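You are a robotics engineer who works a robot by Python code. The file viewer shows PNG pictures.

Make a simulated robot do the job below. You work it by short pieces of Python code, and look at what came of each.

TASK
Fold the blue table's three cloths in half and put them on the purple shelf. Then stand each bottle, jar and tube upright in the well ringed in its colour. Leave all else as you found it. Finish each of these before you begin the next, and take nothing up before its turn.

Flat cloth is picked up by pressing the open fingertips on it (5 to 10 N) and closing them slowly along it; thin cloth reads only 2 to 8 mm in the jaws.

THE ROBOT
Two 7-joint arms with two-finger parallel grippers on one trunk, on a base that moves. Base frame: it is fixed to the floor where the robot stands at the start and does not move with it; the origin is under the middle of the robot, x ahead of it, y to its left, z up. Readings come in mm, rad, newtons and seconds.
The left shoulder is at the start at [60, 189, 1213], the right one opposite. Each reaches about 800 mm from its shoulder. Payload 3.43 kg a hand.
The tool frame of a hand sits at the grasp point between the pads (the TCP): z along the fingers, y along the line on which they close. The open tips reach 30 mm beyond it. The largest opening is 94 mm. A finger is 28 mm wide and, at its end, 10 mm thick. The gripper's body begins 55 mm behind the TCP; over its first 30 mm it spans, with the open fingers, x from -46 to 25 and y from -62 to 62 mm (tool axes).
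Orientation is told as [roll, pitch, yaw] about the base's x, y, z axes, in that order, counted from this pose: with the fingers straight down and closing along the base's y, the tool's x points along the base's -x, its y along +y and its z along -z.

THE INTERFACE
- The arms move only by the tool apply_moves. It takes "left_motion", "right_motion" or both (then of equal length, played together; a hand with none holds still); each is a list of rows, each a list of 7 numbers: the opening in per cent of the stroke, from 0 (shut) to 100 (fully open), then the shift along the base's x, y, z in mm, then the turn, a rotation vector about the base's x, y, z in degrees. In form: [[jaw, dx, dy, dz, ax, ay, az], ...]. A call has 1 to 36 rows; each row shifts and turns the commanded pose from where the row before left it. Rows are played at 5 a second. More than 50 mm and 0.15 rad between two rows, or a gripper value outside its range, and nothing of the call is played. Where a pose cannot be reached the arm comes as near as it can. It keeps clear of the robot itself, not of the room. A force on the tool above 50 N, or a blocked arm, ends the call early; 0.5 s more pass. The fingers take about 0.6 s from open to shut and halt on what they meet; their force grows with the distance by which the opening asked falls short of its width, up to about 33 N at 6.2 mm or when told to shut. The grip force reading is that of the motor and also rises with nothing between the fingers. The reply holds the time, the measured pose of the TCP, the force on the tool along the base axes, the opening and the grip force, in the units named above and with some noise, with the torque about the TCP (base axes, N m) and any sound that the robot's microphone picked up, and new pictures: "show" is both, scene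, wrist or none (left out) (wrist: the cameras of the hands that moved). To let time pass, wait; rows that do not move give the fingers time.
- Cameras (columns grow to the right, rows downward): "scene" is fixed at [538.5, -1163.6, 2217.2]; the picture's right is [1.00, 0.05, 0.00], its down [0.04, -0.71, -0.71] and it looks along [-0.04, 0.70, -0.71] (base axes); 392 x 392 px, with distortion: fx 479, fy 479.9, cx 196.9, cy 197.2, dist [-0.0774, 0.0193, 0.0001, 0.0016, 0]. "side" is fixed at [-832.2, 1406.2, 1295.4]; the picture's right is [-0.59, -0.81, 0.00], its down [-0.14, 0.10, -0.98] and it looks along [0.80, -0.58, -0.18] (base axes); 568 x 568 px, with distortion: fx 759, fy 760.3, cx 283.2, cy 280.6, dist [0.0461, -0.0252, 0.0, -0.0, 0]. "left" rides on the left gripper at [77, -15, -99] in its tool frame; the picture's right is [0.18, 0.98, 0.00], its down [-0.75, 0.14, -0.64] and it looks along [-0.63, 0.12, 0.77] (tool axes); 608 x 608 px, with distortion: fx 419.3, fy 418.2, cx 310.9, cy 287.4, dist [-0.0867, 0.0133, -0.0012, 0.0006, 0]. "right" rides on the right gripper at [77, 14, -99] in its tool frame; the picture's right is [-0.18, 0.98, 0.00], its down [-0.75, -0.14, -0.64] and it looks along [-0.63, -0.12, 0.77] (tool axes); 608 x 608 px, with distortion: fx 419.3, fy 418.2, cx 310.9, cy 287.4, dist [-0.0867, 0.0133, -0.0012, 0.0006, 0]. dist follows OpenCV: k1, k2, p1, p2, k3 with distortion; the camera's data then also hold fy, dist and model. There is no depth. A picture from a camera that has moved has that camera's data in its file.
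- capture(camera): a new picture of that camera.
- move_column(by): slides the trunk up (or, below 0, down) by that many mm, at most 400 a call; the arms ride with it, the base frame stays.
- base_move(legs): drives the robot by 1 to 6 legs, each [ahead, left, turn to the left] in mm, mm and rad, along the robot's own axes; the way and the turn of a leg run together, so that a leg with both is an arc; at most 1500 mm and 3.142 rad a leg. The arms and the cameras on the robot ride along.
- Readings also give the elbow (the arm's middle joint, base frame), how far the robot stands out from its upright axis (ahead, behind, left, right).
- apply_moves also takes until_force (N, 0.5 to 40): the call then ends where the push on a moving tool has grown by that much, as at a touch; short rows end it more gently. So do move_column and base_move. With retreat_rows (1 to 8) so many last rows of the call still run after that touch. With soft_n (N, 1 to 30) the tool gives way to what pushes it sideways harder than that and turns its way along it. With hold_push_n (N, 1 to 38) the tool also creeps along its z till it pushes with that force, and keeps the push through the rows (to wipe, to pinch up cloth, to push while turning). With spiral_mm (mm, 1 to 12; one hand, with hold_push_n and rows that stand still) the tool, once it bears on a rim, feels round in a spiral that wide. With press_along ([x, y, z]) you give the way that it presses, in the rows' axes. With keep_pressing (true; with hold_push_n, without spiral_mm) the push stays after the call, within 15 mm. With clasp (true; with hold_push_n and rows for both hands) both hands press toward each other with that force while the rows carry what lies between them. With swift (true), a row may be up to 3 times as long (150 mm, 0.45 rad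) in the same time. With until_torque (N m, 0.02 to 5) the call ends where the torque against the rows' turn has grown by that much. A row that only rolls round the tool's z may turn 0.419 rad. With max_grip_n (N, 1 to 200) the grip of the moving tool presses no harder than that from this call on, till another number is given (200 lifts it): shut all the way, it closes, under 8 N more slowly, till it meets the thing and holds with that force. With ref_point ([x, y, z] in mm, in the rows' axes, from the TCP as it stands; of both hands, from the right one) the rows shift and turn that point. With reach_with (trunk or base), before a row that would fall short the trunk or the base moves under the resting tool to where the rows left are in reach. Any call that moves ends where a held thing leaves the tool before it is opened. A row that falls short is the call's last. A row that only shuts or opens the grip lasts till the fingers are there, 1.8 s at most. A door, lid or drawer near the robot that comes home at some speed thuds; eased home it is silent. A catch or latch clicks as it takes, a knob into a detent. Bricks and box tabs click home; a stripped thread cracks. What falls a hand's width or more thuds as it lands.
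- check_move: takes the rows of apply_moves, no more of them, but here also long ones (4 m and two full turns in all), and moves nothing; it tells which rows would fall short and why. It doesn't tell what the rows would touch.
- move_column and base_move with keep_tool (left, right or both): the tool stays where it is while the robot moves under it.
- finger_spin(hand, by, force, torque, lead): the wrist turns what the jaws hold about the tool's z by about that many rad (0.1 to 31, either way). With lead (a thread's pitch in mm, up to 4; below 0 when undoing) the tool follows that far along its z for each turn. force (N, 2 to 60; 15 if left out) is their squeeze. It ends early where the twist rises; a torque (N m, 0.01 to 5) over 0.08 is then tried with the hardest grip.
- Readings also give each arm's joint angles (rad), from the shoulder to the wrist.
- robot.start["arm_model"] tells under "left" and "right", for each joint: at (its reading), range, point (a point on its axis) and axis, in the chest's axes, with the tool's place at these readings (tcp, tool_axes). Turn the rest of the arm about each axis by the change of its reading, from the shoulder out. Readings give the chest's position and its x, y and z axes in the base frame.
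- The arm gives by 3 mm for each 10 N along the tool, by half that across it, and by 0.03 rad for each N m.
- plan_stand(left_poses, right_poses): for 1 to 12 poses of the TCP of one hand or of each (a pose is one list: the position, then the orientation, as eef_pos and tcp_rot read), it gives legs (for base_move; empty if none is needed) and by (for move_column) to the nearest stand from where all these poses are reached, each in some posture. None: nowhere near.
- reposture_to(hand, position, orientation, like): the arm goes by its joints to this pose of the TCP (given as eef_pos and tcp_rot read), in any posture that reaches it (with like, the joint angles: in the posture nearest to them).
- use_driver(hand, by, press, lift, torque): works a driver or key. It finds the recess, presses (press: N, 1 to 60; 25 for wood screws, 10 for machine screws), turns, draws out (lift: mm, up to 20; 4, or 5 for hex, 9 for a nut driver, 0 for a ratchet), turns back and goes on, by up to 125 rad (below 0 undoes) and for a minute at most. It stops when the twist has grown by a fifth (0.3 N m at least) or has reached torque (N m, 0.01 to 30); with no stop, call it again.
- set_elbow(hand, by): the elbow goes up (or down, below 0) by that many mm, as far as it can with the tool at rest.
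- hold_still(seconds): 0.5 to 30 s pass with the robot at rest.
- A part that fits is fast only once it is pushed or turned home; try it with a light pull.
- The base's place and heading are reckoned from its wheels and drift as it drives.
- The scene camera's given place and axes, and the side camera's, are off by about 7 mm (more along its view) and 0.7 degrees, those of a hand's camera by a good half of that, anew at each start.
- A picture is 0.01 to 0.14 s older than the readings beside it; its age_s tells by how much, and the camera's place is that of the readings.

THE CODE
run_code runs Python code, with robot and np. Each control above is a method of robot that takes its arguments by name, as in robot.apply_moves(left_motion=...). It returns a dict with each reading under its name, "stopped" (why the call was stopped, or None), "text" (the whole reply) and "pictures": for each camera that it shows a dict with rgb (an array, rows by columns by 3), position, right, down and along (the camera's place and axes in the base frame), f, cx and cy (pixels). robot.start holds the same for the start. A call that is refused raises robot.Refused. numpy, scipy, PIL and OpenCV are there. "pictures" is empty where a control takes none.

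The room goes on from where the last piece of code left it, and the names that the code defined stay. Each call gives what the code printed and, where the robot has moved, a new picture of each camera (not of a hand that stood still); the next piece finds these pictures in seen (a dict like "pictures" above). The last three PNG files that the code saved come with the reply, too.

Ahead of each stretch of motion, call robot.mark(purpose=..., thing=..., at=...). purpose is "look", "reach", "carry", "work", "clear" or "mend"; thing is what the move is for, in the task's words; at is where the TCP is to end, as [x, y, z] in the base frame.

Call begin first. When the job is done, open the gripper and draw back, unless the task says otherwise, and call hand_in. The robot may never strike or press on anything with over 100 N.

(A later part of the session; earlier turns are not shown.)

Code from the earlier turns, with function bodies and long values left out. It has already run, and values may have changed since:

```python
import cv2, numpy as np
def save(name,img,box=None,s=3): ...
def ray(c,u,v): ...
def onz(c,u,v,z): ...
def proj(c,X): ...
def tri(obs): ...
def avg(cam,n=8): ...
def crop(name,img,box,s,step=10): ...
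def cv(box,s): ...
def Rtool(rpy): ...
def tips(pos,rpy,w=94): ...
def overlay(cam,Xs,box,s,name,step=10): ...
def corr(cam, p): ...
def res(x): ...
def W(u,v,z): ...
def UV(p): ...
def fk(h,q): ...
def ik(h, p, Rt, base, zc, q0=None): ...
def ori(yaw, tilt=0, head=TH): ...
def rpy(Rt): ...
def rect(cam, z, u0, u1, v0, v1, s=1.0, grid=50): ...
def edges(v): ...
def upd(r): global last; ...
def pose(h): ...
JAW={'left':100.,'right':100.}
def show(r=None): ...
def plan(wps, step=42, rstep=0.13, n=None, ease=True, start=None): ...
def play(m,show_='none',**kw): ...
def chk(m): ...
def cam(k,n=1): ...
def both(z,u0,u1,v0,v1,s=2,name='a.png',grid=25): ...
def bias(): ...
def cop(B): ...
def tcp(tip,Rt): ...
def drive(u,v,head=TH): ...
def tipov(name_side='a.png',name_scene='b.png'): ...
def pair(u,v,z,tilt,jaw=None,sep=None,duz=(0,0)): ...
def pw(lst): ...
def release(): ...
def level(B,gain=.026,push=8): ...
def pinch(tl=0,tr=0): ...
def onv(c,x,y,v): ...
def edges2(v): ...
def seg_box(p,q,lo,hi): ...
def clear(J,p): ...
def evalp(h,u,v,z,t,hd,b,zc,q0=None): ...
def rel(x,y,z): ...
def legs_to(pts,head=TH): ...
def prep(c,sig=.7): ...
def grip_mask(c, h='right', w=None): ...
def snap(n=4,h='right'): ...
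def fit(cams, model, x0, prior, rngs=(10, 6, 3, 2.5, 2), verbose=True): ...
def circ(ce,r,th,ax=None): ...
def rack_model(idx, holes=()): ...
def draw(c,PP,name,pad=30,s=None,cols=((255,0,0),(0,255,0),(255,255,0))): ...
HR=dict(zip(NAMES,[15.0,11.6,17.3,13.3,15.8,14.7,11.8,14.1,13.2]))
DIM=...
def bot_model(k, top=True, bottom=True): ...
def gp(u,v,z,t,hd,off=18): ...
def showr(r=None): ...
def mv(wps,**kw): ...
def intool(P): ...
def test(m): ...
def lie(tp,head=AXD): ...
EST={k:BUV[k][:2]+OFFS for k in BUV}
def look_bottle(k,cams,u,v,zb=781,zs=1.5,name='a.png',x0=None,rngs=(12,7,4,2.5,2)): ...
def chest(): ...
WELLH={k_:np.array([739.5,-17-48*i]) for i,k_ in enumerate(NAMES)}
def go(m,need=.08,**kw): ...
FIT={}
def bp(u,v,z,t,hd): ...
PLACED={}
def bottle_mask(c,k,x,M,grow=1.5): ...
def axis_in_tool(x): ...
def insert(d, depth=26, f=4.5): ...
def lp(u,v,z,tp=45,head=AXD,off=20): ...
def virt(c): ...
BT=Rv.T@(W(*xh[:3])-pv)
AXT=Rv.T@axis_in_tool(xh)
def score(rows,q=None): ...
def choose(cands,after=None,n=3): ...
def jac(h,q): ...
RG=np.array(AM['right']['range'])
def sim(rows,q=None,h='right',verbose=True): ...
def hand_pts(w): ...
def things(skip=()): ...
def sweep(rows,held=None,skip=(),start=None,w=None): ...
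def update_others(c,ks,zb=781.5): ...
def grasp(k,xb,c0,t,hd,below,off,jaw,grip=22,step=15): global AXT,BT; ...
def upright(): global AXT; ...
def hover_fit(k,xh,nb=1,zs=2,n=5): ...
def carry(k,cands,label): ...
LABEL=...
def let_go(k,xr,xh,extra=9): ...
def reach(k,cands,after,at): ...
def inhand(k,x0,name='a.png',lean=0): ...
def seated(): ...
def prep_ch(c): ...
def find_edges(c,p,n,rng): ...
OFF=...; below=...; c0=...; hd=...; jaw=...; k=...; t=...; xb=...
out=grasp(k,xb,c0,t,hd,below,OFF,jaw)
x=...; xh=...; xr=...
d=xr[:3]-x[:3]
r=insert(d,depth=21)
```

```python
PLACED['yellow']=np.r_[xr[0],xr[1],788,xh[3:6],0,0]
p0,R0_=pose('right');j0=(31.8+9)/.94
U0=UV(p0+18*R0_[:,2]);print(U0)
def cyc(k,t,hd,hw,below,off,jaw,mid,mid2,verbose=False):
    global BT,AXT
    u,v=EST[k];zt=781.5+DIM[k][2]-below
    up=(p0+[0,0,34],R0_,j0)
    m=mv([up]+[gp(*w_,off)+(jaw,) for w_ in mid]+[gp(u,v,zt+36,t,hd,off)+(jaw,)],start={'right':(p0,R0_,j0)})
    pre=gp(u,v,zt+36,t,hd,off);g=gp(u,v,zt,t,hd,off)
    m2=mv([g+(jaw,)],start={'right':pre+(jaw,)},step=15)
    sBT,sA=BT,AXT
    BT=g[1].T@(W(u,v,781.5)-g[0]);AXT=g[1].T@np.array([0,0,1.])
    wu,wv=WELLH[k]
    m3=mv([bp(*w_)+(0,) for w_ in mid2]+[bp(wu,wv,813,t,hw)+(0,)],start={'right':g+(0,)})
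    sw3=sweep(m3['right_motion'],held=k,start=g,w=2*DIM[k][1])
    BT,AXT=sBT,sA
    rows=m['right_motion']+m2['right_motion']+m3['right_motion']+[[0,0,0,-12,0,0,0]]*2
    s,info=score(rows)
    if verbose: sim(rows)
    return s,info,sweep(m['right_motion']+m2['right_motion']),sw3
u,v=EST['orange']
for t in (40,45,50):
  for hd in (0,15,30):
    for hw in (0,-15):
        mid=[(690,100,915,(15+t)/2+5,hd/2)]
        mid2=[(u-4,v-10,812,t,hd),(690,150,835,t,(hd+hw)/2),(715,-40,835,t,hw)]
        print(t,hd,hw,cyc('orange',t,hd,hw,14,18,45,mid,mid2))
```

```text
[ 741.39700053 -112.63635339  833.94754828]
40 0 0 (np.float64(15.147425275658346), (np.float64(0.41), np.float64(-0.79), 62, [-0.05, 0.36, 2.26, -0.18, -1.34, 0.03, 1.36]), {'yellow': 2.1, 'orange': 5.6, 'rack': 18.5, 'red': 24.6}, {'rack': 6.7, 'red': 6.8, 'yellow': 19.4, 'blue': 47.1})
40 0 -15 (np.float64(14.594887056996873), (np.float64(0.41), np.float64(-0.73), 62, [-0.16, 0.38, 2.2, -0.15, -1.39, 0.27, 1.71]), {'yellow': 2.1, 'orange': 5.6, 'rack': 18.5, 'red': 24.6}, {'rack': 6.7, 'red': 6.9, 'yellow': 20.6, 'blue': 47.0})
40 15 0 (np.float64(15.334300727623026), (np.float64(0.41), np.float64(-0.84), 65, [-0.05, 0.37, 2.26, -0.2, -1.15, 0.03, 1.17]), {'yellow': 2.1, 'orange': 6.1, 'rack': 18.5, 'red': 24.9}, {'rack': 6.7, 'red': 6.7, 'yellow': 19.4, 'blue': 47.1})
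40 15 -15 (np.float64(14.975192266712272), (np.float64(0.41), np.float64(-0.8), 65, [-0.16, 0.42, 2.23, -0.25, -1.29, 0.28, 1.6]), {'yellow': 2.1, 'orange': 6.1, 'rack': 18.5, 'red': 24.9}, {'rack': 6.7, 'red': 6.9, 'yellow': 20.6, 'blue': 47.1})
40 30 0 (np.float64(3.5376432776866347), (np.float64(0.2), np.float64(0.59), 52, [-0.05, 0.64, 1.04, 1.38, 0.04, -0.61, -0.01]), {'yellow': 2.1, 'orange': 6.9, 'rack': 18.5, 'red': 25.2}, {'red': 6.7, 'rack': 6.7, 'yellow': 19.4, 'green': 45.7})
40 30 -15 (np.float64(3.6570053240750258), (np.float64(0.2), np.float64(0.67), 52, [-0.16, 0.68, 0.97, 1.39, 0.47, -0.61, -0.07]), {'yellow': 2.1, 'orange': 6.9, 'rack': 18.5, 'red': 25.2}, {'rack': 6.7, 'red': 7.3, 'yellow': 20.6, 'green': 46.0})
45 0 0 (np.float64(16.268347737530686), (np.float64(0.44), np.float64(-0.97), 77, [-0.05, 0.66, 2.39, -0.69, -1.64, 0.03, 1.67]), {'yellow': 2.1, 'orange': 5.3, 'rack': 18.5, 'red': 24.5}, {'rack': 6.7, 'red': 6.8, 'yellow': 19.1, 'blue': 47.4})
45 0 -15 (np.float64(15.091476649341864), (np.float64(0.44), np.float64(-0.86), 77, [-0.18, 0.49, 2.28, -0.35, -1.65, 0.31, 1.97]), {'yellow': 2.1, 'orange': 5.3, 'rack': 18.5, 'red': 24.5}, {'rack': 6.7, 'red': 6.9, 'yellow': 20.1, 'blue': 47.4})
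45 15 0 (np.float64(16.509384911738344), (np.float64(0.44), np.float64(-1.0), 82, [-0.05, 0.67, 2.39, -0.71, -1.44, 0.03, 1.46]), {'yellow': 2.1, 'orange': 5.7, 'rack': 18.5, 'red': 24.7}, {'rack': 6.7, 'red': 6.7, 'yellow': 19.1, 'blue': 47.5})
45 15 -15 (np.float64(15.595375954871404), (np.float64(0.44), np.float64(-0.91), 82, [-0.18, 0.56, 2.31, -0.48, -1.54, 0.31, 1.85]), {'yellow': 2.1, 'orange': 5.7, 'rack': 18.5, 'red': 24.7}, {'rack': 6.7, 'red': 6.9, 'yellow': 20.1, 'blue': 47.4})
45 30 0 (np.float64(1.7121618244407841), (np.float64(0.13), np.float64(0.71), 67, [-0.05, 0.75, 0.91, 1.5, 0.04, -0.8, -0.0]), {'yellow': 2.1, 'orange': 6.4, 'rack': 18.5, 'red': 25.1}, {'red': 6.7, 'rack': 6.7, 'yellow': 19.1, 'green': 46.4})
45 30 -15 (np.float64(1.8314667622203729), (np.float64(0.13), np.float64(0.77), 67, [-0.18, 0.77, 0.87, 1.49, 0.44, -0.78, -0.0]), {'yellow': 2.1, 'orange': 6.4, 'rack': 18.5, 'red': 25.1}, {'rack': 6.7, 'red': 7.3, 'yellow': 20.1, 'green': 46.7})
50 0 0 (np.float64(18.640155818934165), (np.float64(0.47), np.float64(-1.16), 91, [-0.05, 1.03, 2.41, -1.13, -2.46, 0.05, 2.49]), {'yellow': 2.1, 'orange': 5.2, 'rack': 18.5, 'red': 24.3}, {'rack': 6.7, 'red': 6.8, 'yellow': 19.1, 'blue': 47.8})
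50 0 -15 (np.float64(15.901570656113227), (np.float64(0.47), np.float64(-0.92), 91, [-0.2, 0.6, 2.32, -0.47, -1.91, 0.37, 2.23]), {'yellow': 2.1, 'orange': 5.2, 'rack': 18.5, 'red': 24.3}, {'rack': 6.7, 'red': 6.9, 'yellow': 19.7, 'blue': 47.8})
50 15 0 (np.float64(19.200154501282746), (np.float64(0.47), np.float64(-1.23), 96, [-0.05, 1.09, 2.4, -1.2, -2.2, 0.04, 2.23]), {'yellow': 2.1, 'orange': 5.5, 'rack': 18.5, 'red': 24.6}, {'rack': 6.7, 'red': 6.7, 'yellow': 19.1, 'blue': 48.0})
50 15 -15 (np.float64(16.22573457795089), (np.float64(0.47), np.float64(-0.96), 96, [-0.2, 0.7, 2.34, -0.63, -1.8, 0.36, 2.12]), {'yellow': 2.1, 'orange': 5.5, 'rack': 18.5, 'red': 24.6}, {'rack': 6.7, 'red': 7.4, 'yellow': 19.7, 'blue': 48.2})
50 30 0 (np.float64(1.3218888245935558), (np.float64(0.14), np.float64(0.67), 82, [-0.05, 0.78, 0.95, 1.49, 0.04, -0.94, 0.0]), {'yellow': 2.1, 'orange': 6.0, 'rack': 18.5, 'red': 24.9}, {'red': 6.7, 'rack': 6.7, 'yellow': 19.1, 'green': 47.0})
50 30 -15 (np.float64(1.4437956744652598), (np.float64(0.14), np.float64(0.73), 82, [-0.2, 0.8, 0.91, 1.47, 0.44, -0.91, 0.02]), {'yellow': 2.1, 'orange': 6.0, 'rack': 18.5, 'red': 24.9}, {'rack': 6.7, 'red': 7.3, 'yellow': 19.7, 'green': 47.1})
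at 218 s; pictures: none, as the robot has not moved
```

```python
let_go('yellow',xr,xh,extra=9)
k='orange';t=50;hd=30;off=18;below=14;jaw=48
u,v=EST[k];zt=781.5+DIM[k][2]-below
p0,R0_=pose('right');j0=JAW['right']
cands=[]
for mid in [(690,100,915,37,15),(680,80,915,38,18),(690,120,915,42,20),(670,100,920,35,20)]:
    cands.append((mid,mv([(p0+[0,0,34],R0_,j0),gp(*mid,off)+(jaw,),gp(u,v,zt+34,t,hd,off)+(jaw,)])))
after=mv([gp(u,v,zt,t,hd,off)+(jaw,)],start={'right':gp(u,v,zt+34,t,hd,off)+(jaw,)},step=15)
r=reach(k,cands,after,gp(u,v,zt,t,hd,off)[0])
if r:
    c0=snap();xb=look_bottle(k,[c0],u,v,781.5);print(xb.round(1))
```

```text
stopped None t 219.0 uv [ 736.  -111.9  850.5] rot [ -0.3 -15.3   1.8] F [0.1, 0.0, -0.1] w 40.8 g 0.0 q [0.07, 0.84, 0.64, 1.36, -0.07, 0.03, 0.06] base [210.2, 131.8, 0.099] 1212.6
1.02 ((690, 100, 915, 37, 15), {'yellow': 2.3, 'orange': 5.1, 'rack': 17.7, 'red': 24.6}) 15 (np.float64(0.14), np.float64(0.8), 83, [-0.86, 1.07, 0.62, 1.13, 0.47, -0.58, -0.18])
stopped None t 222.6 uv [695.6 312.  890.7] rot [  0.3 -49.8  35.5] F [0.0, 0.1, 0.7] w 43.8 g 0.1 q [-0.86, 0.78, 1.08, 0.81, 0.62, -0.44, -0.35] base [210.2, 131.8, 0.099] 1211.3
fit [708.68, 318.47, 781.53, 11.12, 11.02, 79.36, 0.0, 0.0] n 55 med 0.23 inl 0.95
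[708.7 318.5 781.5  11.1  11.   79.4   0.    0. ]
at 223 s; pictures: scene, right, side, a.png
```

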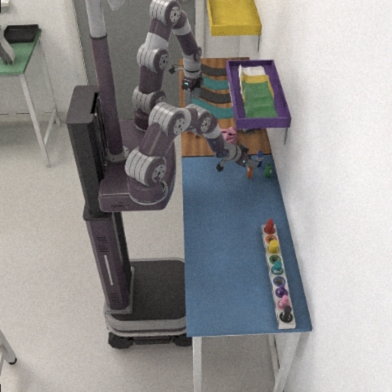

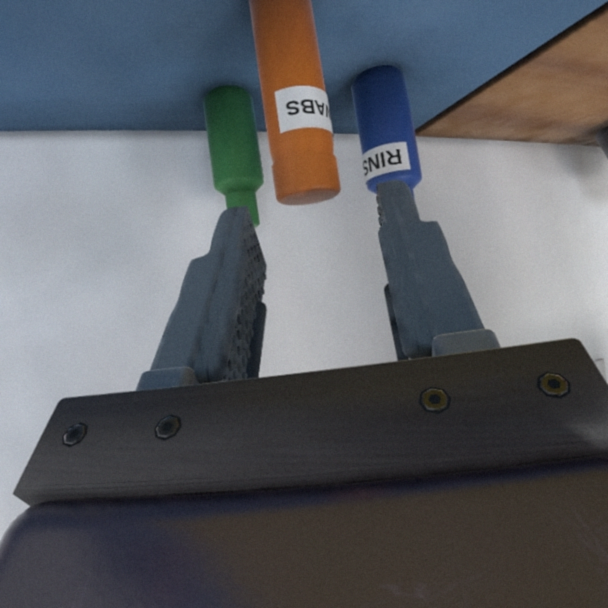

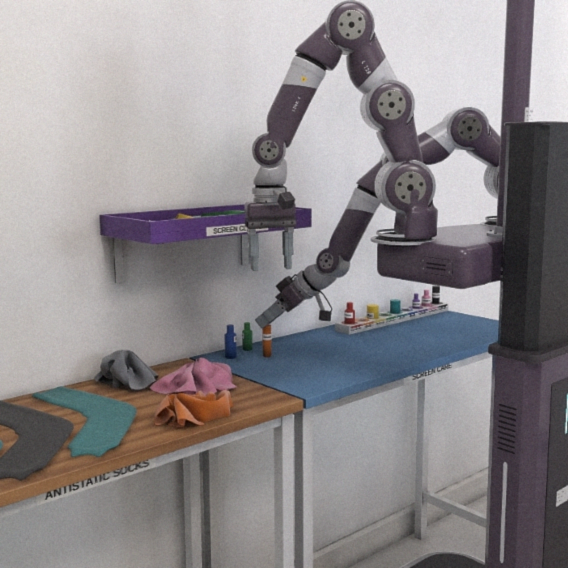

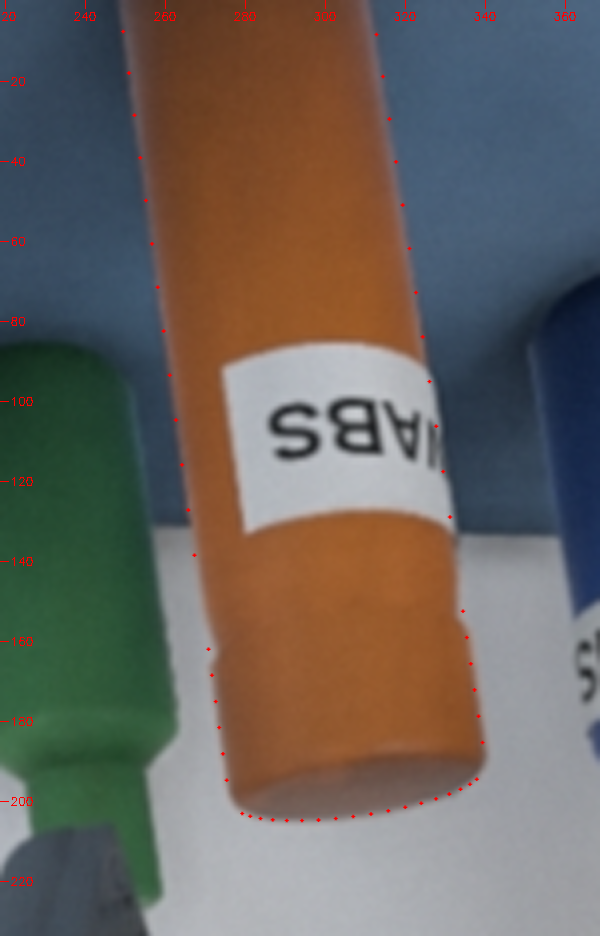

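```python
update_others(c0,['green','blue']);cO0=c0
res=grasp(k,xb,c0,t,hd,below,off,jaw)
if res:
    xh,c1,c2=res;print(xh.round(2));cO1=c1
```

```text
green [793.5 317.8 781.5  13.    8.   69.9]
blue [763.5 394.5 781.5  13.8   8.   82. ]
{'orange': 9.5, 'green': 41.2, 'blue': 45.8, 'table': 47.5}
stopped None t 224.0 uv [697.1 311.9 858. ] rot [ -0.1 -50.1  36.3] F [0.2, 0.3, 0.7] w 43.8 g 0.0 q [-0.86, 0.9, 1.09, 0.68, 0.6, -0.44, -0.34] base [210.2, 131.8, 0.099] 1212.1
fit [707.73, 318.22, 784.26, 10.95, 10.94, 76.87, 0.0, 0.0] n 135 med 0.45 inl 0.89
cap in tool [ 0.37  0.09 16.49]
stopped None t 225.7 uv [697.6 311.8 857.9] rot [  0.  -50.   36.2] F [0.1, 0.3, 0.9] w 21.2 g 19.3 q [-0.85, 0.9, 1.09, 0.68, 0.59, -0.44, -0.34] base [210.2, 131.8, 0.099] 1212.0
fit [708.15, 318.19, 784.26, 10.95, 10.94, 76.87, 0.0, 0.0] n 42 med 0.4 inl 0.88
bottom in tool [48.49  0.16 56.78]
[708.15 318.19 784.26  10.95  10.94  76.87   0.     0.  ]
at 226 s; pictures: scene, right, side, b.png, a.png
```

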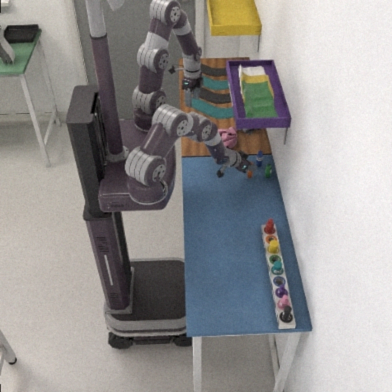

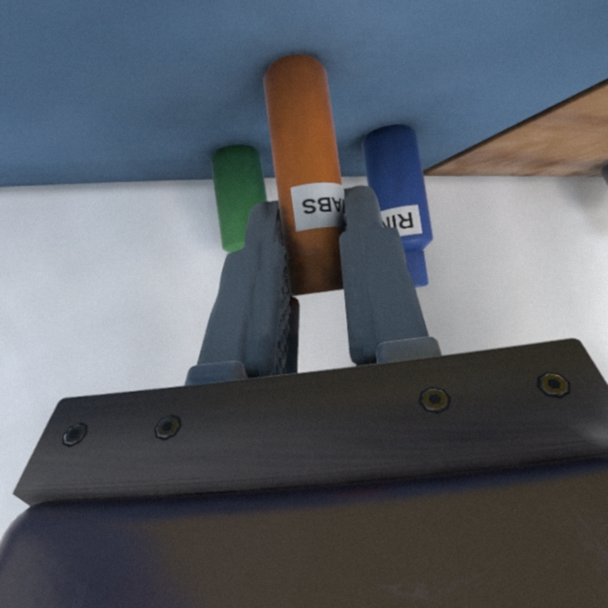

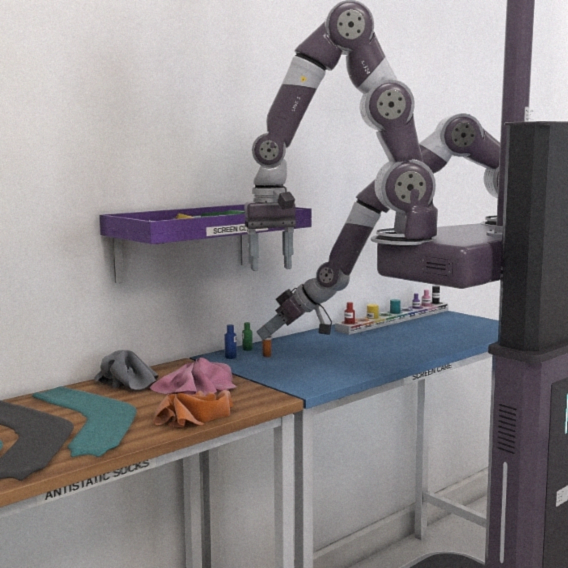

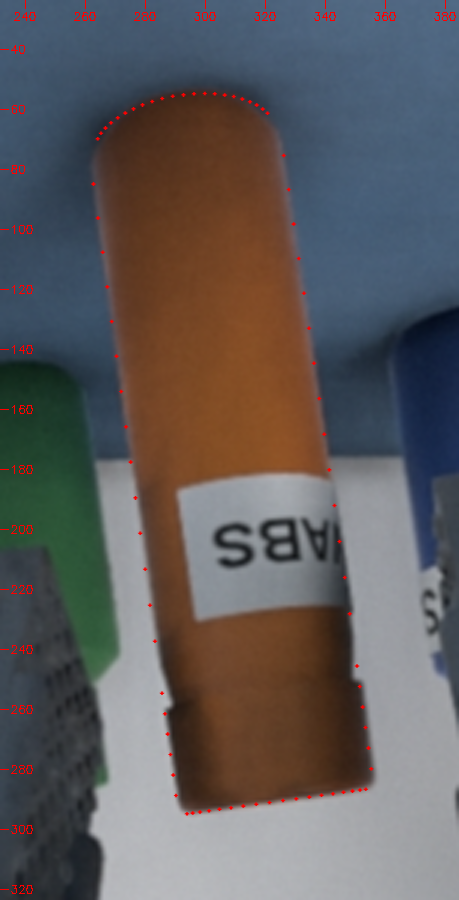

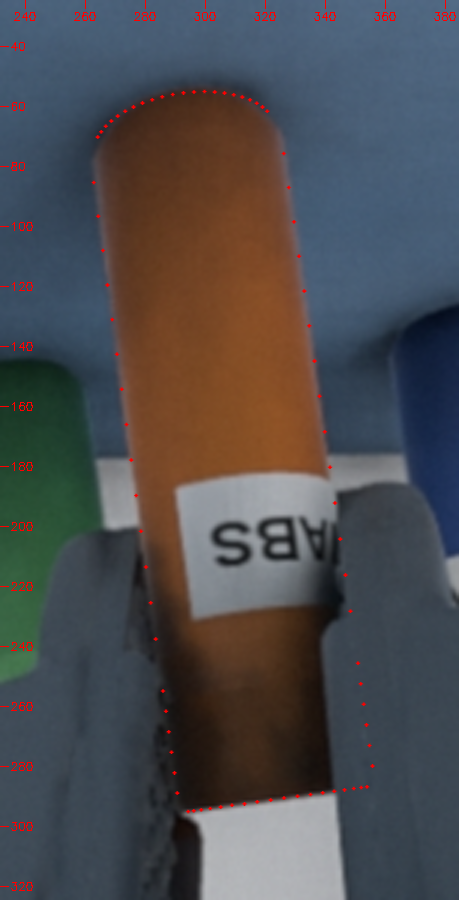

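```python
print(HR);print({kk:np.round(DIM[kk],2).tolist() for kk in DIM})
cl=cam('left',6)
print(cl.keys())
from PIL import Image
Image.fromarray(np.clip(cl['rgb'],0,255).astype(np.uint8)).save('a.png')
```

```text
{'red': 15.0, 'orange': 11.6, 'yellow': 17.3, 'green': 13.3, 'teal': 15.8, 'blue': 14.7, 'purple': 11.8, 'pink': 14.1, 'black': 13.2}
{'blue': [13.5, 8.0, 82.0, 58.0], 'green': [13.0, 7.8, 69.9, 48.0], 'orange': [11.1, 11.2, 76.7, 60.0], 'yellow': [16.54, 16.49, 51.95, 38.0], 'purple': [11.65, 6.91, 59.54, 39.0], 'teal': [15.72, 15.64, 52.66, 42.0], 'red': [15.14, 8.9, 73.57, 52.0], 'pink': [13.0, 7.3, 67.0, 46.0], 'black': [11.6, 11.7, 70.0, 55.0]}
dict_keys(['position', 'right', 'down', 'along', 'f', 'cx', 'cy', 'fy', 'dist', 'model', 'age_s', 'rgb'])
at 226 s; pictures: a.png
```

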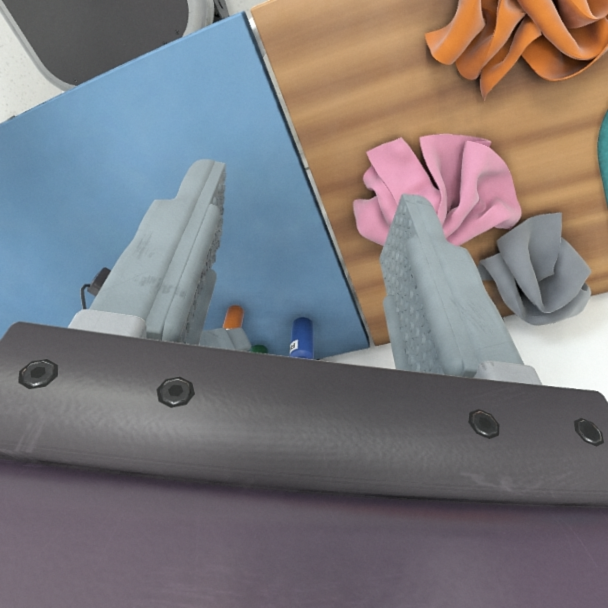

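```python
crop('a.png',np.clip(cl['rgb'],0,255).astype(np.uint8),(190,290,330,370),7,10)
# joint two-view fits of the other two bottles with the table height free
for kk in ['green','blue']:
    d=DIM[kk]
    x_=fit([cO0,cO1,c2],bot_model(kk,top=False),[*FIT[kk][:2],781.5,d[0],d[1],d[2],0,0],[10,10,5,1.5,1.5,0,0,0],rngs=(6,4,3,2))
```

```text
fit [789.99, 316.95, 783.34, 12.71, 7.77, 69.9, 0.0, 0.0] n 143 med 0.45 inl 0.83
fit [760.75, 392.81, 783.3, 13.98, 8.0, 82.0, 0.0, 0.0] n 130 med 0.38 inl 0.82
at 226 s; pictures: a.png
```

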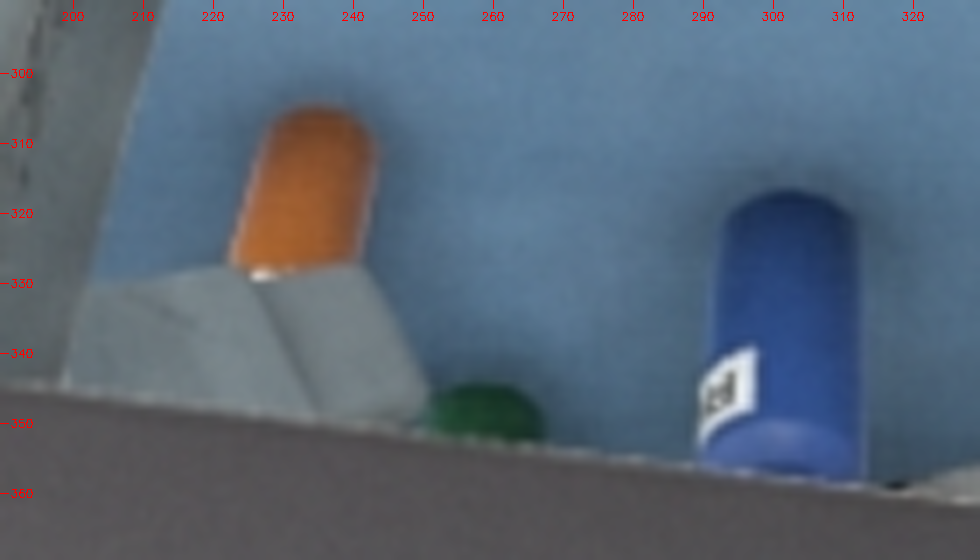

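```python
cp=UV(c2['position']);s_=(cp[2]-783.4)/(cp[2]-xh[2]);print(s_)
xh=xh.copy();xh[:3]=cp+(xh[:3]-cp)*s_;xh[3:6]*=s_;print(xh.round(2))
BT=intool(W(*xh[:3]));print(BT)
EST['green']=np.array([790,317.]);EST['blue']=np.array([760.7,392.8]);DIM['blue'][0]=14.
u,v=xh[:2];wu,wv=741.9,-64.6;WELLH['orange']=np.array([wu,wv]);hw=0
cands=[]
for a in [((u-3,v-12,810,t,hd),(688,150,835,t,15),(712,-42,832,t,hw)),((u-3,v-12,808,t,hd),(680,120,830,t,15),(706,-48,828,t,hw)),((u-5,v-15,806,t,hd),(675,100,826,t,12),(702,-52,826,t,hw))]:
    cands.append((a,mv([bp(*w_)+(0,) for w_ in a]+[bp(wu,wv,813,t,hw)+(0,)])))
r=carry(k,cands,LABEL[k])
if r: x,xr,c=hover_fit(k,xh,nb=1)
```

```text
1.01125606708214
[709.58 318.86 783.4   11.08  11.07  77.74   0.     0.  ]
[4.814e+01 1.000e-02 5.853e+01]
3.97 (((np.float64(706.5793894487197), np.float64(306.85716870929394), 810, 50, 30), (688, 150, 835, 50, 15), (712, -42, 832, 50, 0)), {'rack': 6.7, 'red': 10.4, 'yellow': 19.5, 'green': 47.1}) 12 (np.float64(0.14), np.float64(0.02), 97, [-0.05, 0.33, 1.58, 1.02, 0.05, -0.66, -0.01])
NOT PLAYED: joint margin 0.02 shelf 97
   0 [-0.85, 0.8, 1.14, 0.73, 0.59, -0.44, -0.33]
   2 [-0.79, 0.53, 1.32, 0.9, 0.55, -0.52, -0.26]
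   4 [-0.68, 0.31, 1.49, 1.08, 0.53, -0.64, -0.17]
   6 [-0.5, 0.18, 1.6, 1.18, 0.43, -0.71, -0.09]
   8 [-0.25, 0.14, 1.64, 1.2, 0.26, -0.72, -0.05]
   10 [-0.07, 0.27, 1.6, 1.07, 0.07, -0.68, -0.02]
   11 [-0.05, 0.33, 1.58, 1.02, 0.05, -0.66, -0.01]
   max step 0.14  shelf 97  limit margin 0.02
at 226 s; pictures: scene, side
```

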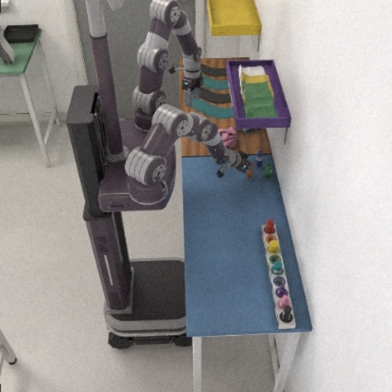

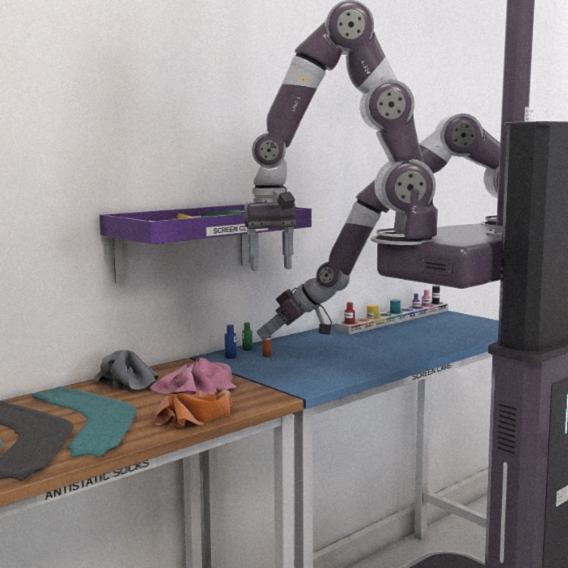

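```python
print(RG)
print(robot.check_move(**cands[0][1])['text'][:600])
res=[]
for hw in (-30,-15,0,15,30):
  for um in (680,700,720,745):
    for zm in (815,835):
      for hm in (hw,(hw+30)/2,30):
        a=((u-2,v-12,808,t,hd),(um,150,zm,t,hm),(706,-42,830,t,hw))
        m=mv([bp(*w_)+(0,) for w_ in a]+[bp(wu,wv,813,t,hw)+(0,)])
        s,info=score(m['right_motion']);res.append((s,hw,um,zm,hm,info,m))
res.sort(key=lambda a_:a_[0])
for r_ in res[:10]: print(r_[:6],sweep(r_[6]['right_motion'],held=k,w=21.2))
```

```text
[[-2.25147  2.25147]
 [-0.31416  2.70526]
 [-0.45379  1.65806]
 [ 0.03491  2.56563]
 [-2.86234  2.86234]
 [-2.00713  0.95993]
 [-3.00197  3.00197]]
every row is in reach
(np.float64(1.5439045967244416), -30, 745, 835, 0.0, (np.float64(0.12), np.float64(0.28), 97, [-0.31, 0.52, 1.32, 1.07, 1.01, -0.73, -0.26])) {'red': 4.1, 'rack': 6.7, 'yellow': 19.8, 'green': 46.8}
(np.float64(1.5494758061264833), -30, 745, 815, 0.0, (np.float64(0.11), np.float64(0.28), 97, [-0.31, 0.51, 1.32, 1.07, 1.01, -0.73, -0.26])) {'red': 4.1, 'rack': 6.7, 'yellow': 19.8, 'green': 46.9}
(np.float64(1.6204564415408707), -30, 720, 815, 0.0, (np.float64(0.12), np.float64(0.28), 97, [-0.31, 0.51, 1.33, 1.07, 1.01, -0.73, -0.26])) {'rack': 6.7, 'red': 8.4, 'yellow': 19.8, 'green': 46.9}
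(np.float64(1.627013327213904), -30, 720, 835, 0.0, (np.float64(0.13), np.float64(0.28), 97, [-0.31, 0.51, 1.33, 1.07, 1.01, -0.73, -0.26])) {'rack': 6.7, 'red': 8.4, 'yellow': 19.8, 'green': 46.9}
(np.float64(1.6494494741083756), -30, 700, 815, 0.0, (np.float64(0.12), np.float64(0.28), 97, [-0.31, 0.51, 1.33, 1.06, 1.02, -0.73, -0.26])) {'rack': 6.7, 'red': 11.8, 'yellow': 19.8, 'green': 46.9}
(np.float64(1.6617874433496571), -30, 700, 835, 0.0, (np.float64(0.13), np.float64(0.28), 97, [-0.31, 0.51, 1.33, 1.06, 1.02, -0.73, -0.26])) {'rack': 6.7, 'red': 11.8, 'yellow': 19.8, 'green': 46.9}
(np.float64(1.6888845797164065), -30, 680, 835, 0.0, (np.float64(0.12), np.float64(0.27), 97, [-0.31, 0.51, 1.33, 1.06, 1.02, -0.73, -0.26])) {'rack': 6.7, 'red': 11.8, 'yellow': 19.8, 'green': 46.7}
(np.float64(1.7017389579709519), -30, 720, 815, -30, (np.float64(0.18), np.float64(0.34), 74, [-0.31, 0.54, 1.27, 1.12, 0.99, -0.74, -0.23])) {'rack': 6.7, 'red': 8.1, 'yellow': 19.8, 'green': 46.8}
(np.float64(1.7050035394386434), -30, 700, 815, -30, (np.float64(0.18), np.float64(0.34), 90, [-0.31, 0.54, 1.27, 1.12, 0.99, -0.74, -0.23])) {'rack': 6.7, 'red': 11.8, 'yellow': 19.8, 'green': 46.8}
(np.float64(1.7101786905366152), -30, 680, 815, -30, (np.float64(0.19), np.float64(0.34), 98, [-0.31, 0.54, 1.27, 1.12, 0.99, -0.74, -0.23])) {'rack': 6.7, 'red': 11.8, 'yellow': 19.8, 'green': 46.7}
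at 226 s; pictures: scene, side
```

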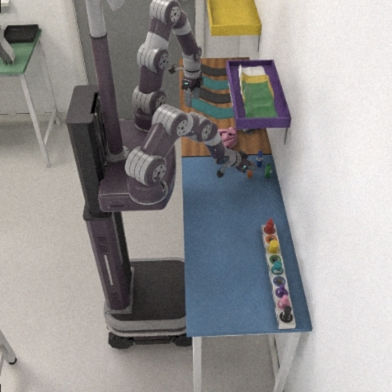

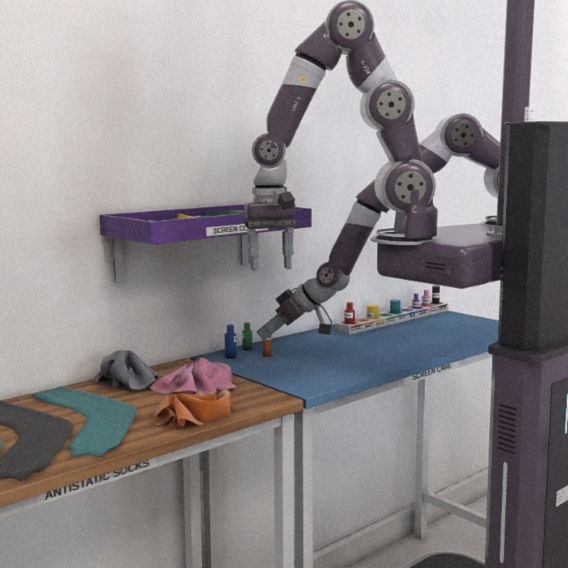

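```python
for hw in (-25,-20,-15,-10):
  for hm in (hw,0,10):
    a=((u-2,v-12,808,t,hd),(705,150,822,t,hm),(706,-42,830,t,hw))
    m=mv([bp(*w_)+(0,) for w_ in a]+[bp(wu,wv,813,t,hw)+(0,)])
    s,info=score(m['right_motion']+[[0,0,0,-12,0,0,0]]*2)
    print(hw,hm,round(s,2),info,sweep(m['right_motion'],held=k,w=21.2),sweep([[0,0,0,5,0,0,0]]*6,skip=(k,),start=bp(wu,wv,788,t,hw),w=30))
```

```text
-25 -25 1.89 (np.float64(0.18), np.float64(0.28), 92, [-0.28, 0.59, 1.33, 1.04, 0.83, -0.75, -0.17]) {'rack': 6.7, 'red': 12.2, 'yellow': 19.9, 'green': 46.8} {'red': 2.0, 'yellow': 6.0, 'rack': 27.9, 'table': 53.2}
-25 0 2.19 (np.float64(0.13), np.float64(0.22), 97, [-0.28, 0.57, 1.38, 0.99, 0.85, -0.73, -0.19]) {'rack': 6.7, 'red': 12.2, 'yellow': 19.9, 'green': 46.9} {'red': 2.0, 'yellow': 6.0, 'rack': 27.9, 'table': 53.2}
-25 10 2.35 (np.float64(0.11), np.float64(0.2), 97, [-0.28, 0.56, 1.4, 0.97, 0.85, -0.73, -0.2]) {'rack': 6.7, 'red': 12.2, 'yellow': 19.9, 'green': 46.8} {'red': 2.0, 'yellow': 6.0, 'rack': 27.9, 'table': 53.2}
-20 -20 2.41 (np.float64(0.18), np.float64(0.22), 98, [-0.24, 0.56, 1.39, 1.03, 0.68, -0.74, -0.14]) {'rack': 6.7, 'red': 12.7, 'yellow': 20.1, 'green': 46.8} {'red': 3.7, 'yellow': 5.9, 'rack': 27.9, 'table': 53.2}
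-20 0 2.67 (np.float64(0.13), np.float64(0.17), 97, [-0.24, 0.54, 1.43, 0.99, 0.69, -0.72, -0.16]) {'rack': 6.7, 'red': 13.1, 'yellow': 20.1, 'green': 46.9} {'red': 3.7, 'yellow': 5.9, 'rack': 27.9, 'table': 53.2}
-20 10 2.81 (np.float64(0.11), np.float64(0.15), 97, [-0.24, 0.53, 1.45, 0.97, 0.7, -0.72, -0.16]) {'rack': 6.7, 'red': 12.9, 'yellow': 20.1, 'green': 46.9} {'red': 3.7, 'yellow': 5.9, 'rack': 27.9, 'table': 53.2}
-15 -15 2.88 (np.float64(0.18), np.float64(0.17), 98, [-0.2, 0.52, 1.44, 1.02, 0.53, -0.73, -0.11]) {'rack': 6.7, 'red': 12.6, 'yellow': 20.1, 'green': 46.7} {'red': 4.9, 'yellow': 5.6, 'rack': 27.9, 'table': 53.2}
-15 0 3.04 (np.float64(0.13), np.float64(0.13), 97, [-0.2, 0.51, 1.47, 0.98, 0.54, -0.72, -0.12]) {'rack': 6.7, 'red': 12.9, 'yellow': 20.1, 'green': 46.8} {'red': 4.9, 'yellow': 5.6, 'rack': 27.9, 'table': 53.2}
-15 10 3.21 (np.float64(0.11), np.float64(0.11), 97, [-0.2, 0.5, 1.49, 0.96, 0.54, -0.71, -0.13]) {'rack': 6.7, 'red': 12.8, 'yellow': 20.1, 'green': 47.0} {'red': 4.9, 'yellow': 5.6, 'rack': 27.9, 'table': 53.2}
-10 -10 3.26 (np.float64(0.17), np.float64(0.12), 98, [-0.15, 0.49, 1.48, 1.0, 0.37, -0.72, -0.08]) {'rack': 6.7, 'red': 12.6, 'yellow': 19.7, 'green': 46.7} {'yellow': 5.5, 'red': 5.8, 'rack': 27.9, 'table': 53.2}
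-10 0 3.38 (np.float64(0.14), np.float64(0.1), 97, [-0.15, 0.48, 1.51, 0.98, 0.38, -0.71, -0.08]) {'rack': 6.7, 'red': 13.1, 'yellow': 19.7, 'green': 46.8} {'yellow': 5.5, 'red': 5.8, 'rack': 27.9, 'table': 53.2}
-10 10 3.53 (np.float64(0.11), np.float64(0.07), 97, [-0.15, 0.47, 1.53, 0.96, 0.38, -0.7, -0.09]) {'rack': 6.7, 'red': 12.6, 'yellow': 19.7, 'green': 47.0} {'yellow': 5.5, 'red': 5.8, 'rack': 27.9, 'table': 53.2}
at 226 s; pictures: none, as the robot has not moved
```

```python
hw=-17
a=((u-2,v-12,808,t,hd),(705,150,822,t,-8),(706,-42,830,t,hw))
m=mv([bp(*w_)+(0,) for w_ in a]+[bp(wu,wv,813,t,hw)+(0,)])
r=carry(k,[('a',m)],LABEL[k])
if r: x,xr,c=hover_fit(k,xh,nb=1,zs=4)
```

```text
2.79 ('a', {'rack': 6.7, 'red': 12.6, 'yellow': 20.3, 'green': 46.8}) 16 (np.float64(0.16), np.float64(0.17), 97, [-0.22, 0.42, 1.44, 1.08, 0.61, -0.7, -0.15])
stopped None t 229.2 uv [728.8 -61.6 887.9] rot [ -0.2 -50.1 -11.2] F [0.2, 0.1, 0.0] w 21.2 g 19.5 q [-0.22, 0.45, 1.37, 1.14, 0.6, -0.73, -0.13] base [210.2, 131.8, 0.099] 1211.4
fit [742.31, -65.88, 813.44, 11.08, 11.07, 77.74, -0.08, 0.14] n 42 med 0.67 inl 0.71
in-hand shift [ 0.1  -0.05  0.  ]
fit [742.08, -64.54, 806.85, 0.05, 22.55, 48.0] n 62 med 0.17 inl 1.0
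well [742.08 -64.54 806.85] bottom [742.31 -65.88 813.44] to go [-0.23  1.34 -6.58] by stored foot [-0.14  1.29 -6.58]
at 229 s; pictures: scene, right, side, a.png
```

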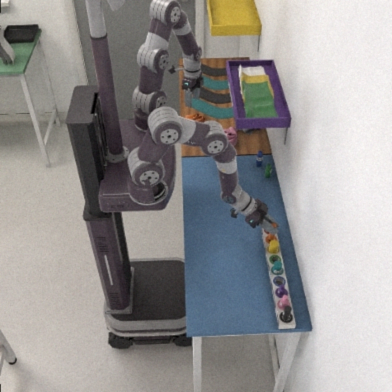

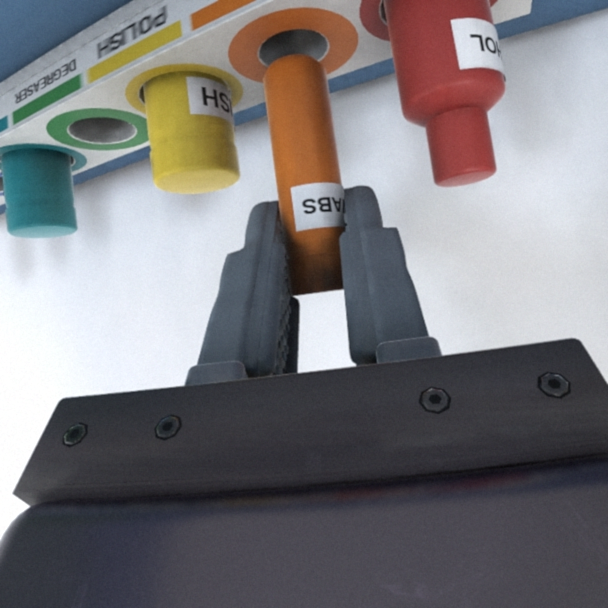

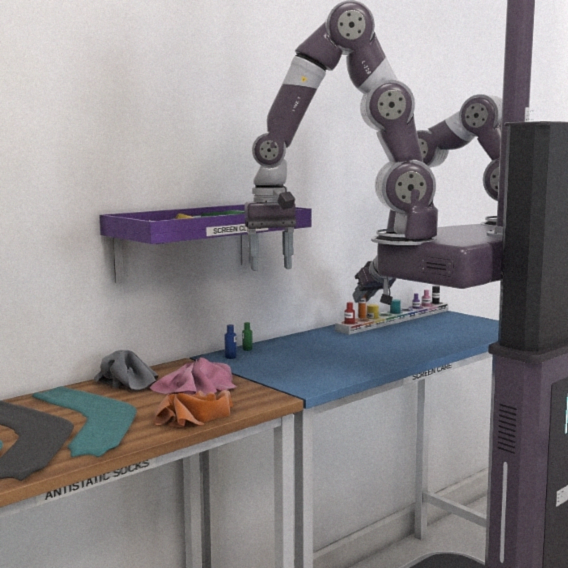

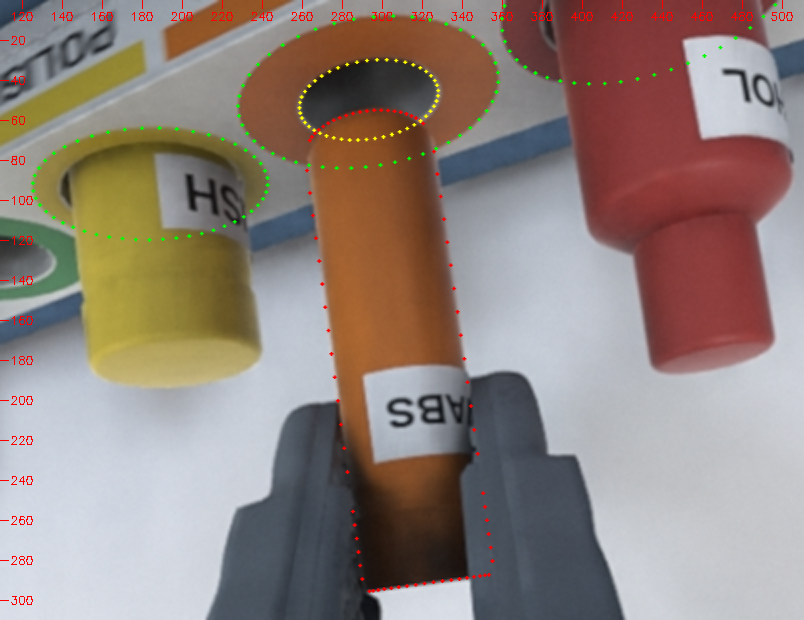

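```python
cH=c
d=xr[:3]-x[:3]
r=insert(d,depth=21,f=4)
print(seated())
```

```text
stopped stopped in row 12 (right hand): the force on the tool changed by as much as was asked; the commanded pose now lies on the row's line, as far along as the tool got t 232.1 uv [728.6 -59.8 862.8] rot [ -0.1 -50.2 -11.3] F [1.1, 0.3, -0.2] w 21.0 g 19.0 q [-0.22, 0.56, 1.37, 1.07, 0.59, -0.75, -0.1] base [210.2, 131.8, 0.099] 1211.3
bottom now [742.1 -64.1 788.3] M [0.0, -0.05, -0.01]
True
at 232 s; pictures: scene, right, side
```

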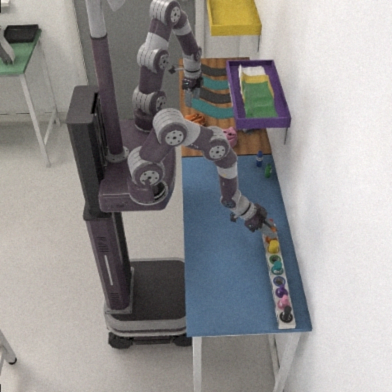

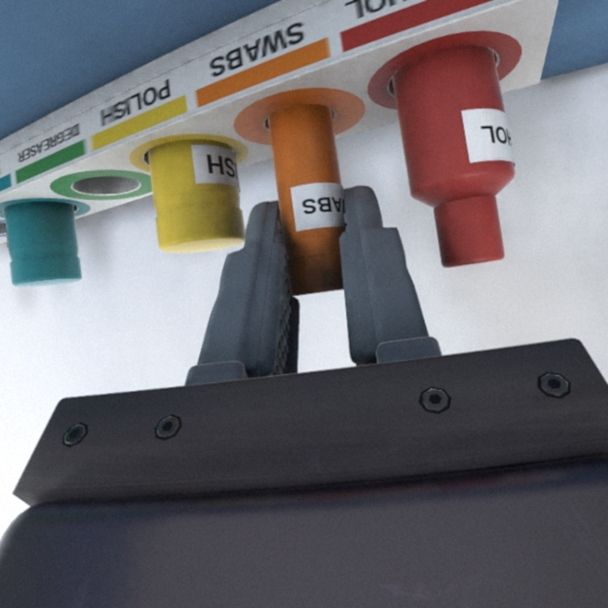

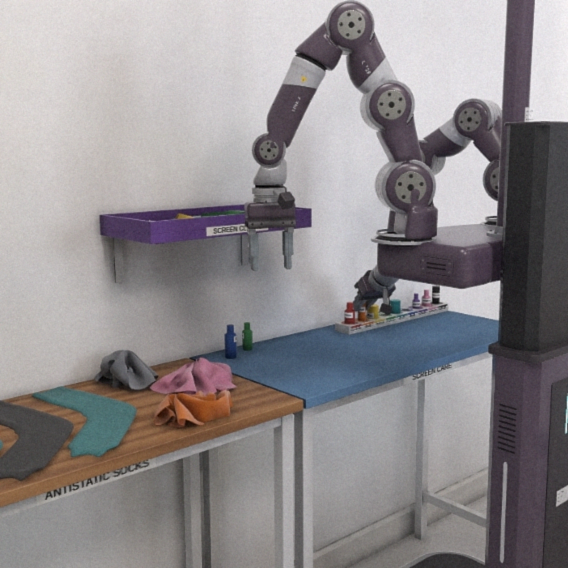

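```python
PLACED['orange']=np.r_[xr[0],xr[1],788,xh[3:6],0,0];DIM['orange'][:3]=list(xh[3:6]);xrO,xhO=xr,xh
WELLH['green']=np.array([740.7,-161.6])
p0,R0_=pose('right');j0=(21+8)/.94
def cyc(k,t,hd,hw,below,off,jaw,mid,mid2,upw,zb=783.3,pre_h=30,verbose=False):
    global BT,AXT
    u,v=EST[k];zt=zb+DIM[k][2]-below
    pre=gp(u,v,zt+pre_h,t,hd,off);g=gp(u,v,zt,t,hd,off)
    m=mv([(p0+W(*upw),R0_,j0)]+[gp(*w_,off)+(jaw,) for w_ in mid]+[pre+(jaw,)],start={'right':(p0,R0_,j0)})
    m2=mv([g+(jaw,)],start={'right':pre+(jaw,)},step=15)
    sBT,sA=BT,AXT
    BT=g[1].T@(W(u,v,zb)-g[0]);AXT=g[1].T@np.array([0,0,1.])
    wu,wv=WELLH[k]
    m3=mv([bp(*w_)+(0,) for w_ in mid2]+[bp(wu,wv,813,t,hw)+(0,)],start={'right':g+(0,)})
    sw3=sweep(m3['right_motion'],held=k,start=g,w=2*DIM[k][1])
    BT,AXT=sBT,sA
    rows=m['right_motion']+m2['right_motion']+m3['right_motion']+[[0,0,0,-12,0,0,0]]*2
    s,info=score(rows)
    if verbose: sim(rows)
    return round(s,2),info,sweep(m['right_motion']+m2['right_motion']),sw3,robot.check_move(right_motion=m['right_motion']+m2['right_motion'])['text'][:40]
u,v=EST['green']
for t in (50,55):
  for hd in (20,30,40,50):
    for hw in (-20,):
        mid=[(715,100,885,t,(hd-17)/2)]
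        mid2=[(u-8,v-12,802,t,hd),(715,100,822,t,0),(690,-60,828,t,hw),(706,-140,826,t,hw)]
        print(t,hd,hw,cyc('green',t,hd,hw,-3,18,34,mid,mid2,(-26,8,22)))
```

```text
50 20 -20 (np.float64(7.49), (np.float64(0.18), np.float64(0.13), 31, [0.09, 0.47, 1.45, 1.04, 0.3, -0.7, -0.07]), {'orange': 1.7, 'red': 4.8, 'green': 5.8, 'wall': 8.0}, {'rack': 6.7, 'yellow': 12.2, 'wall': 12.8, 'red': 17.7}, 'every row is in reach')
50 30 -20 (np.float64(5.59), (np.float64(0.18), np.float64(0.14), 49, [0.09, 0.48, 1.44, 1.06, 0.3, -0.71, -0.07]), {'orange': 1.7, 'red': 4.8, 'wall': 5.3, 'green': 5.8}, {'rack': 6.7, 'wall': 11.3, 'yellow': 12.2, 'red': 17.8}, 'every row is in reach')
50 40 -20 (np.float64(3.61), (np.float64(0.2), np.float64(0.15), 70, [0.09, 0.48, 1.43, 1.06, 0.3, -0.71, -0.06]), {'orange': 1.5, 'wall': 3.4, 'red': 4.7, 'green': 5.8}, {'rack': 6.7, 'wall': 10.4, 'yellow': 12.0, 'red': 17.4}, 'every row is in reach')
50 50 -20 (np.float64(3.94), (np.float64(0.27), np.float64(0.12), 86, [0.09, 0.47, 1.46, 1.03, 0.3, -0.7, -0.07]), {'wall': 1.8, 'orange': 1.8, 'red': 4.7, 'green': 5.8}, {'wall': 3.7, 'rack': 6.7, 'yellow': 12.0, 'red': 17.6}, 'every row is in reach')
55 20 -20 (np.float64(6.11), (np.float64(0.18), np.float64(0.1), 48, [0.08, 0.51, 1.48, 1.02, 0.29, -0.83, -0.05]), {'orange': 1.7, 'red': 4.8, 'green': 5.9, 'wall': 8.3}, {'rack': 6.7, 'yellow': 12.2, 'wall': 13.1, 'red': 17.7}, 'every row is in reach')
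55 30 -20 (np.float64(4.65), (np.float64(0.18), np.float64(0.11), 62, [0.08, 0.52, 1.46, 1.03, 0.29, -0.84, -0.05]), {'orange': 1.7, 'red': 4.8, 'wall': 5.5, 'green': 5.9}, {'rack': 6.7, 'wall': 11.6, 'yellow': 12.2, 'red': 17.9}, 'every row is in reach')
55 40 -20 (np.float64(3.74), (np.float64(0.18), np.float64(0.11), 81, [0.08, 0.52, 1.46, 1.03, 0.29, -0.84, -0.05]), {'orange': 1.5, 'wall': 3.6, 'red': 4.7, 'green': 5.9}, {'rack': 6.7, 'wall': 10.6, 'yellow': 12.0, 'red': 17.4}, 'every row is in reach')
55 50 -20 (np.float64(4.14), (np.float64(0.24), np.float64(0.09), 99, [0.08, 0.51, 1.48, 1.01, 0.3, -0.83, -0.05]), {'orange': 1.8, 'wall': 2.6, 'red': 4.7, 'green': 5.9}, {'rack': 6.7, 'wall': 8.4, 'yellow': 12.0, 'red': 17.6}, 'every row is in reach')
at 232 s; pictures: scene, side
```

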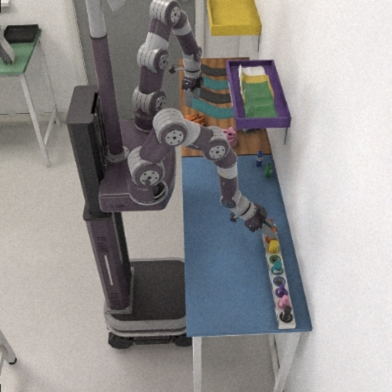

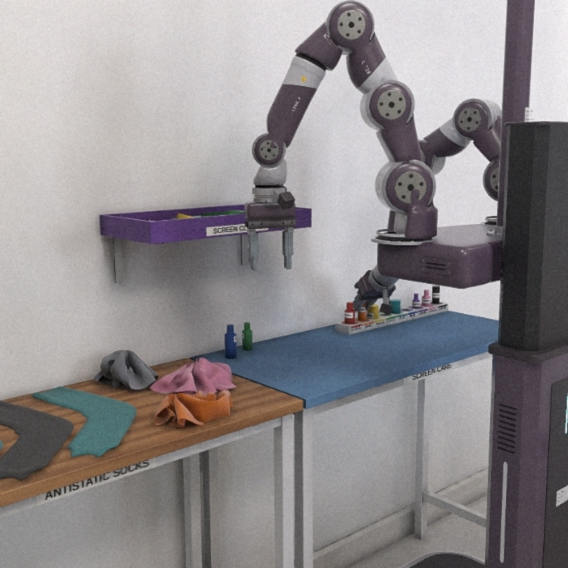

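```python
for c_,nm in ((cO0,'a.png'),(cO1,'b.png')):
    img=c_['rgb'].astype(float);out=[]
    for col in (20,60,100,140,180):
        b_=img[100:220,col-2:col+3].mean(1).sum(1);g_=np.gradient(b_);i=np.argmax(g_);row=100+(g_[i-1:i+2]*np.arange(i-1,i+2)).sum()/g_[i-1:i+2].sum()
        from scipy.optimize import least_squares
        s=least_squares(lambda y:proj(c_,W(y[0],y[1],783.3)[None])[0]-[col,row],[820,250]);out.append(s.x.round(1).tolist())
    print(out)
crop('a.png',cO0['rgb'],(190,60,440,260),4,10)
crop('b.png',cO1['rgb'],(190,110,440,310),4,10)
```

```text
[[833.6, 209.8], [833.4, 230.0], [833.9, 251.1], [834.0, 273.2], [834.0, 296.5]]
[[833.7, 209.0], [833.8, 228.7], [834.2, 249.3], [833.8, 270.9], [834.2, 293.7]]
at 232 s; pictures: a.png, b.png
```

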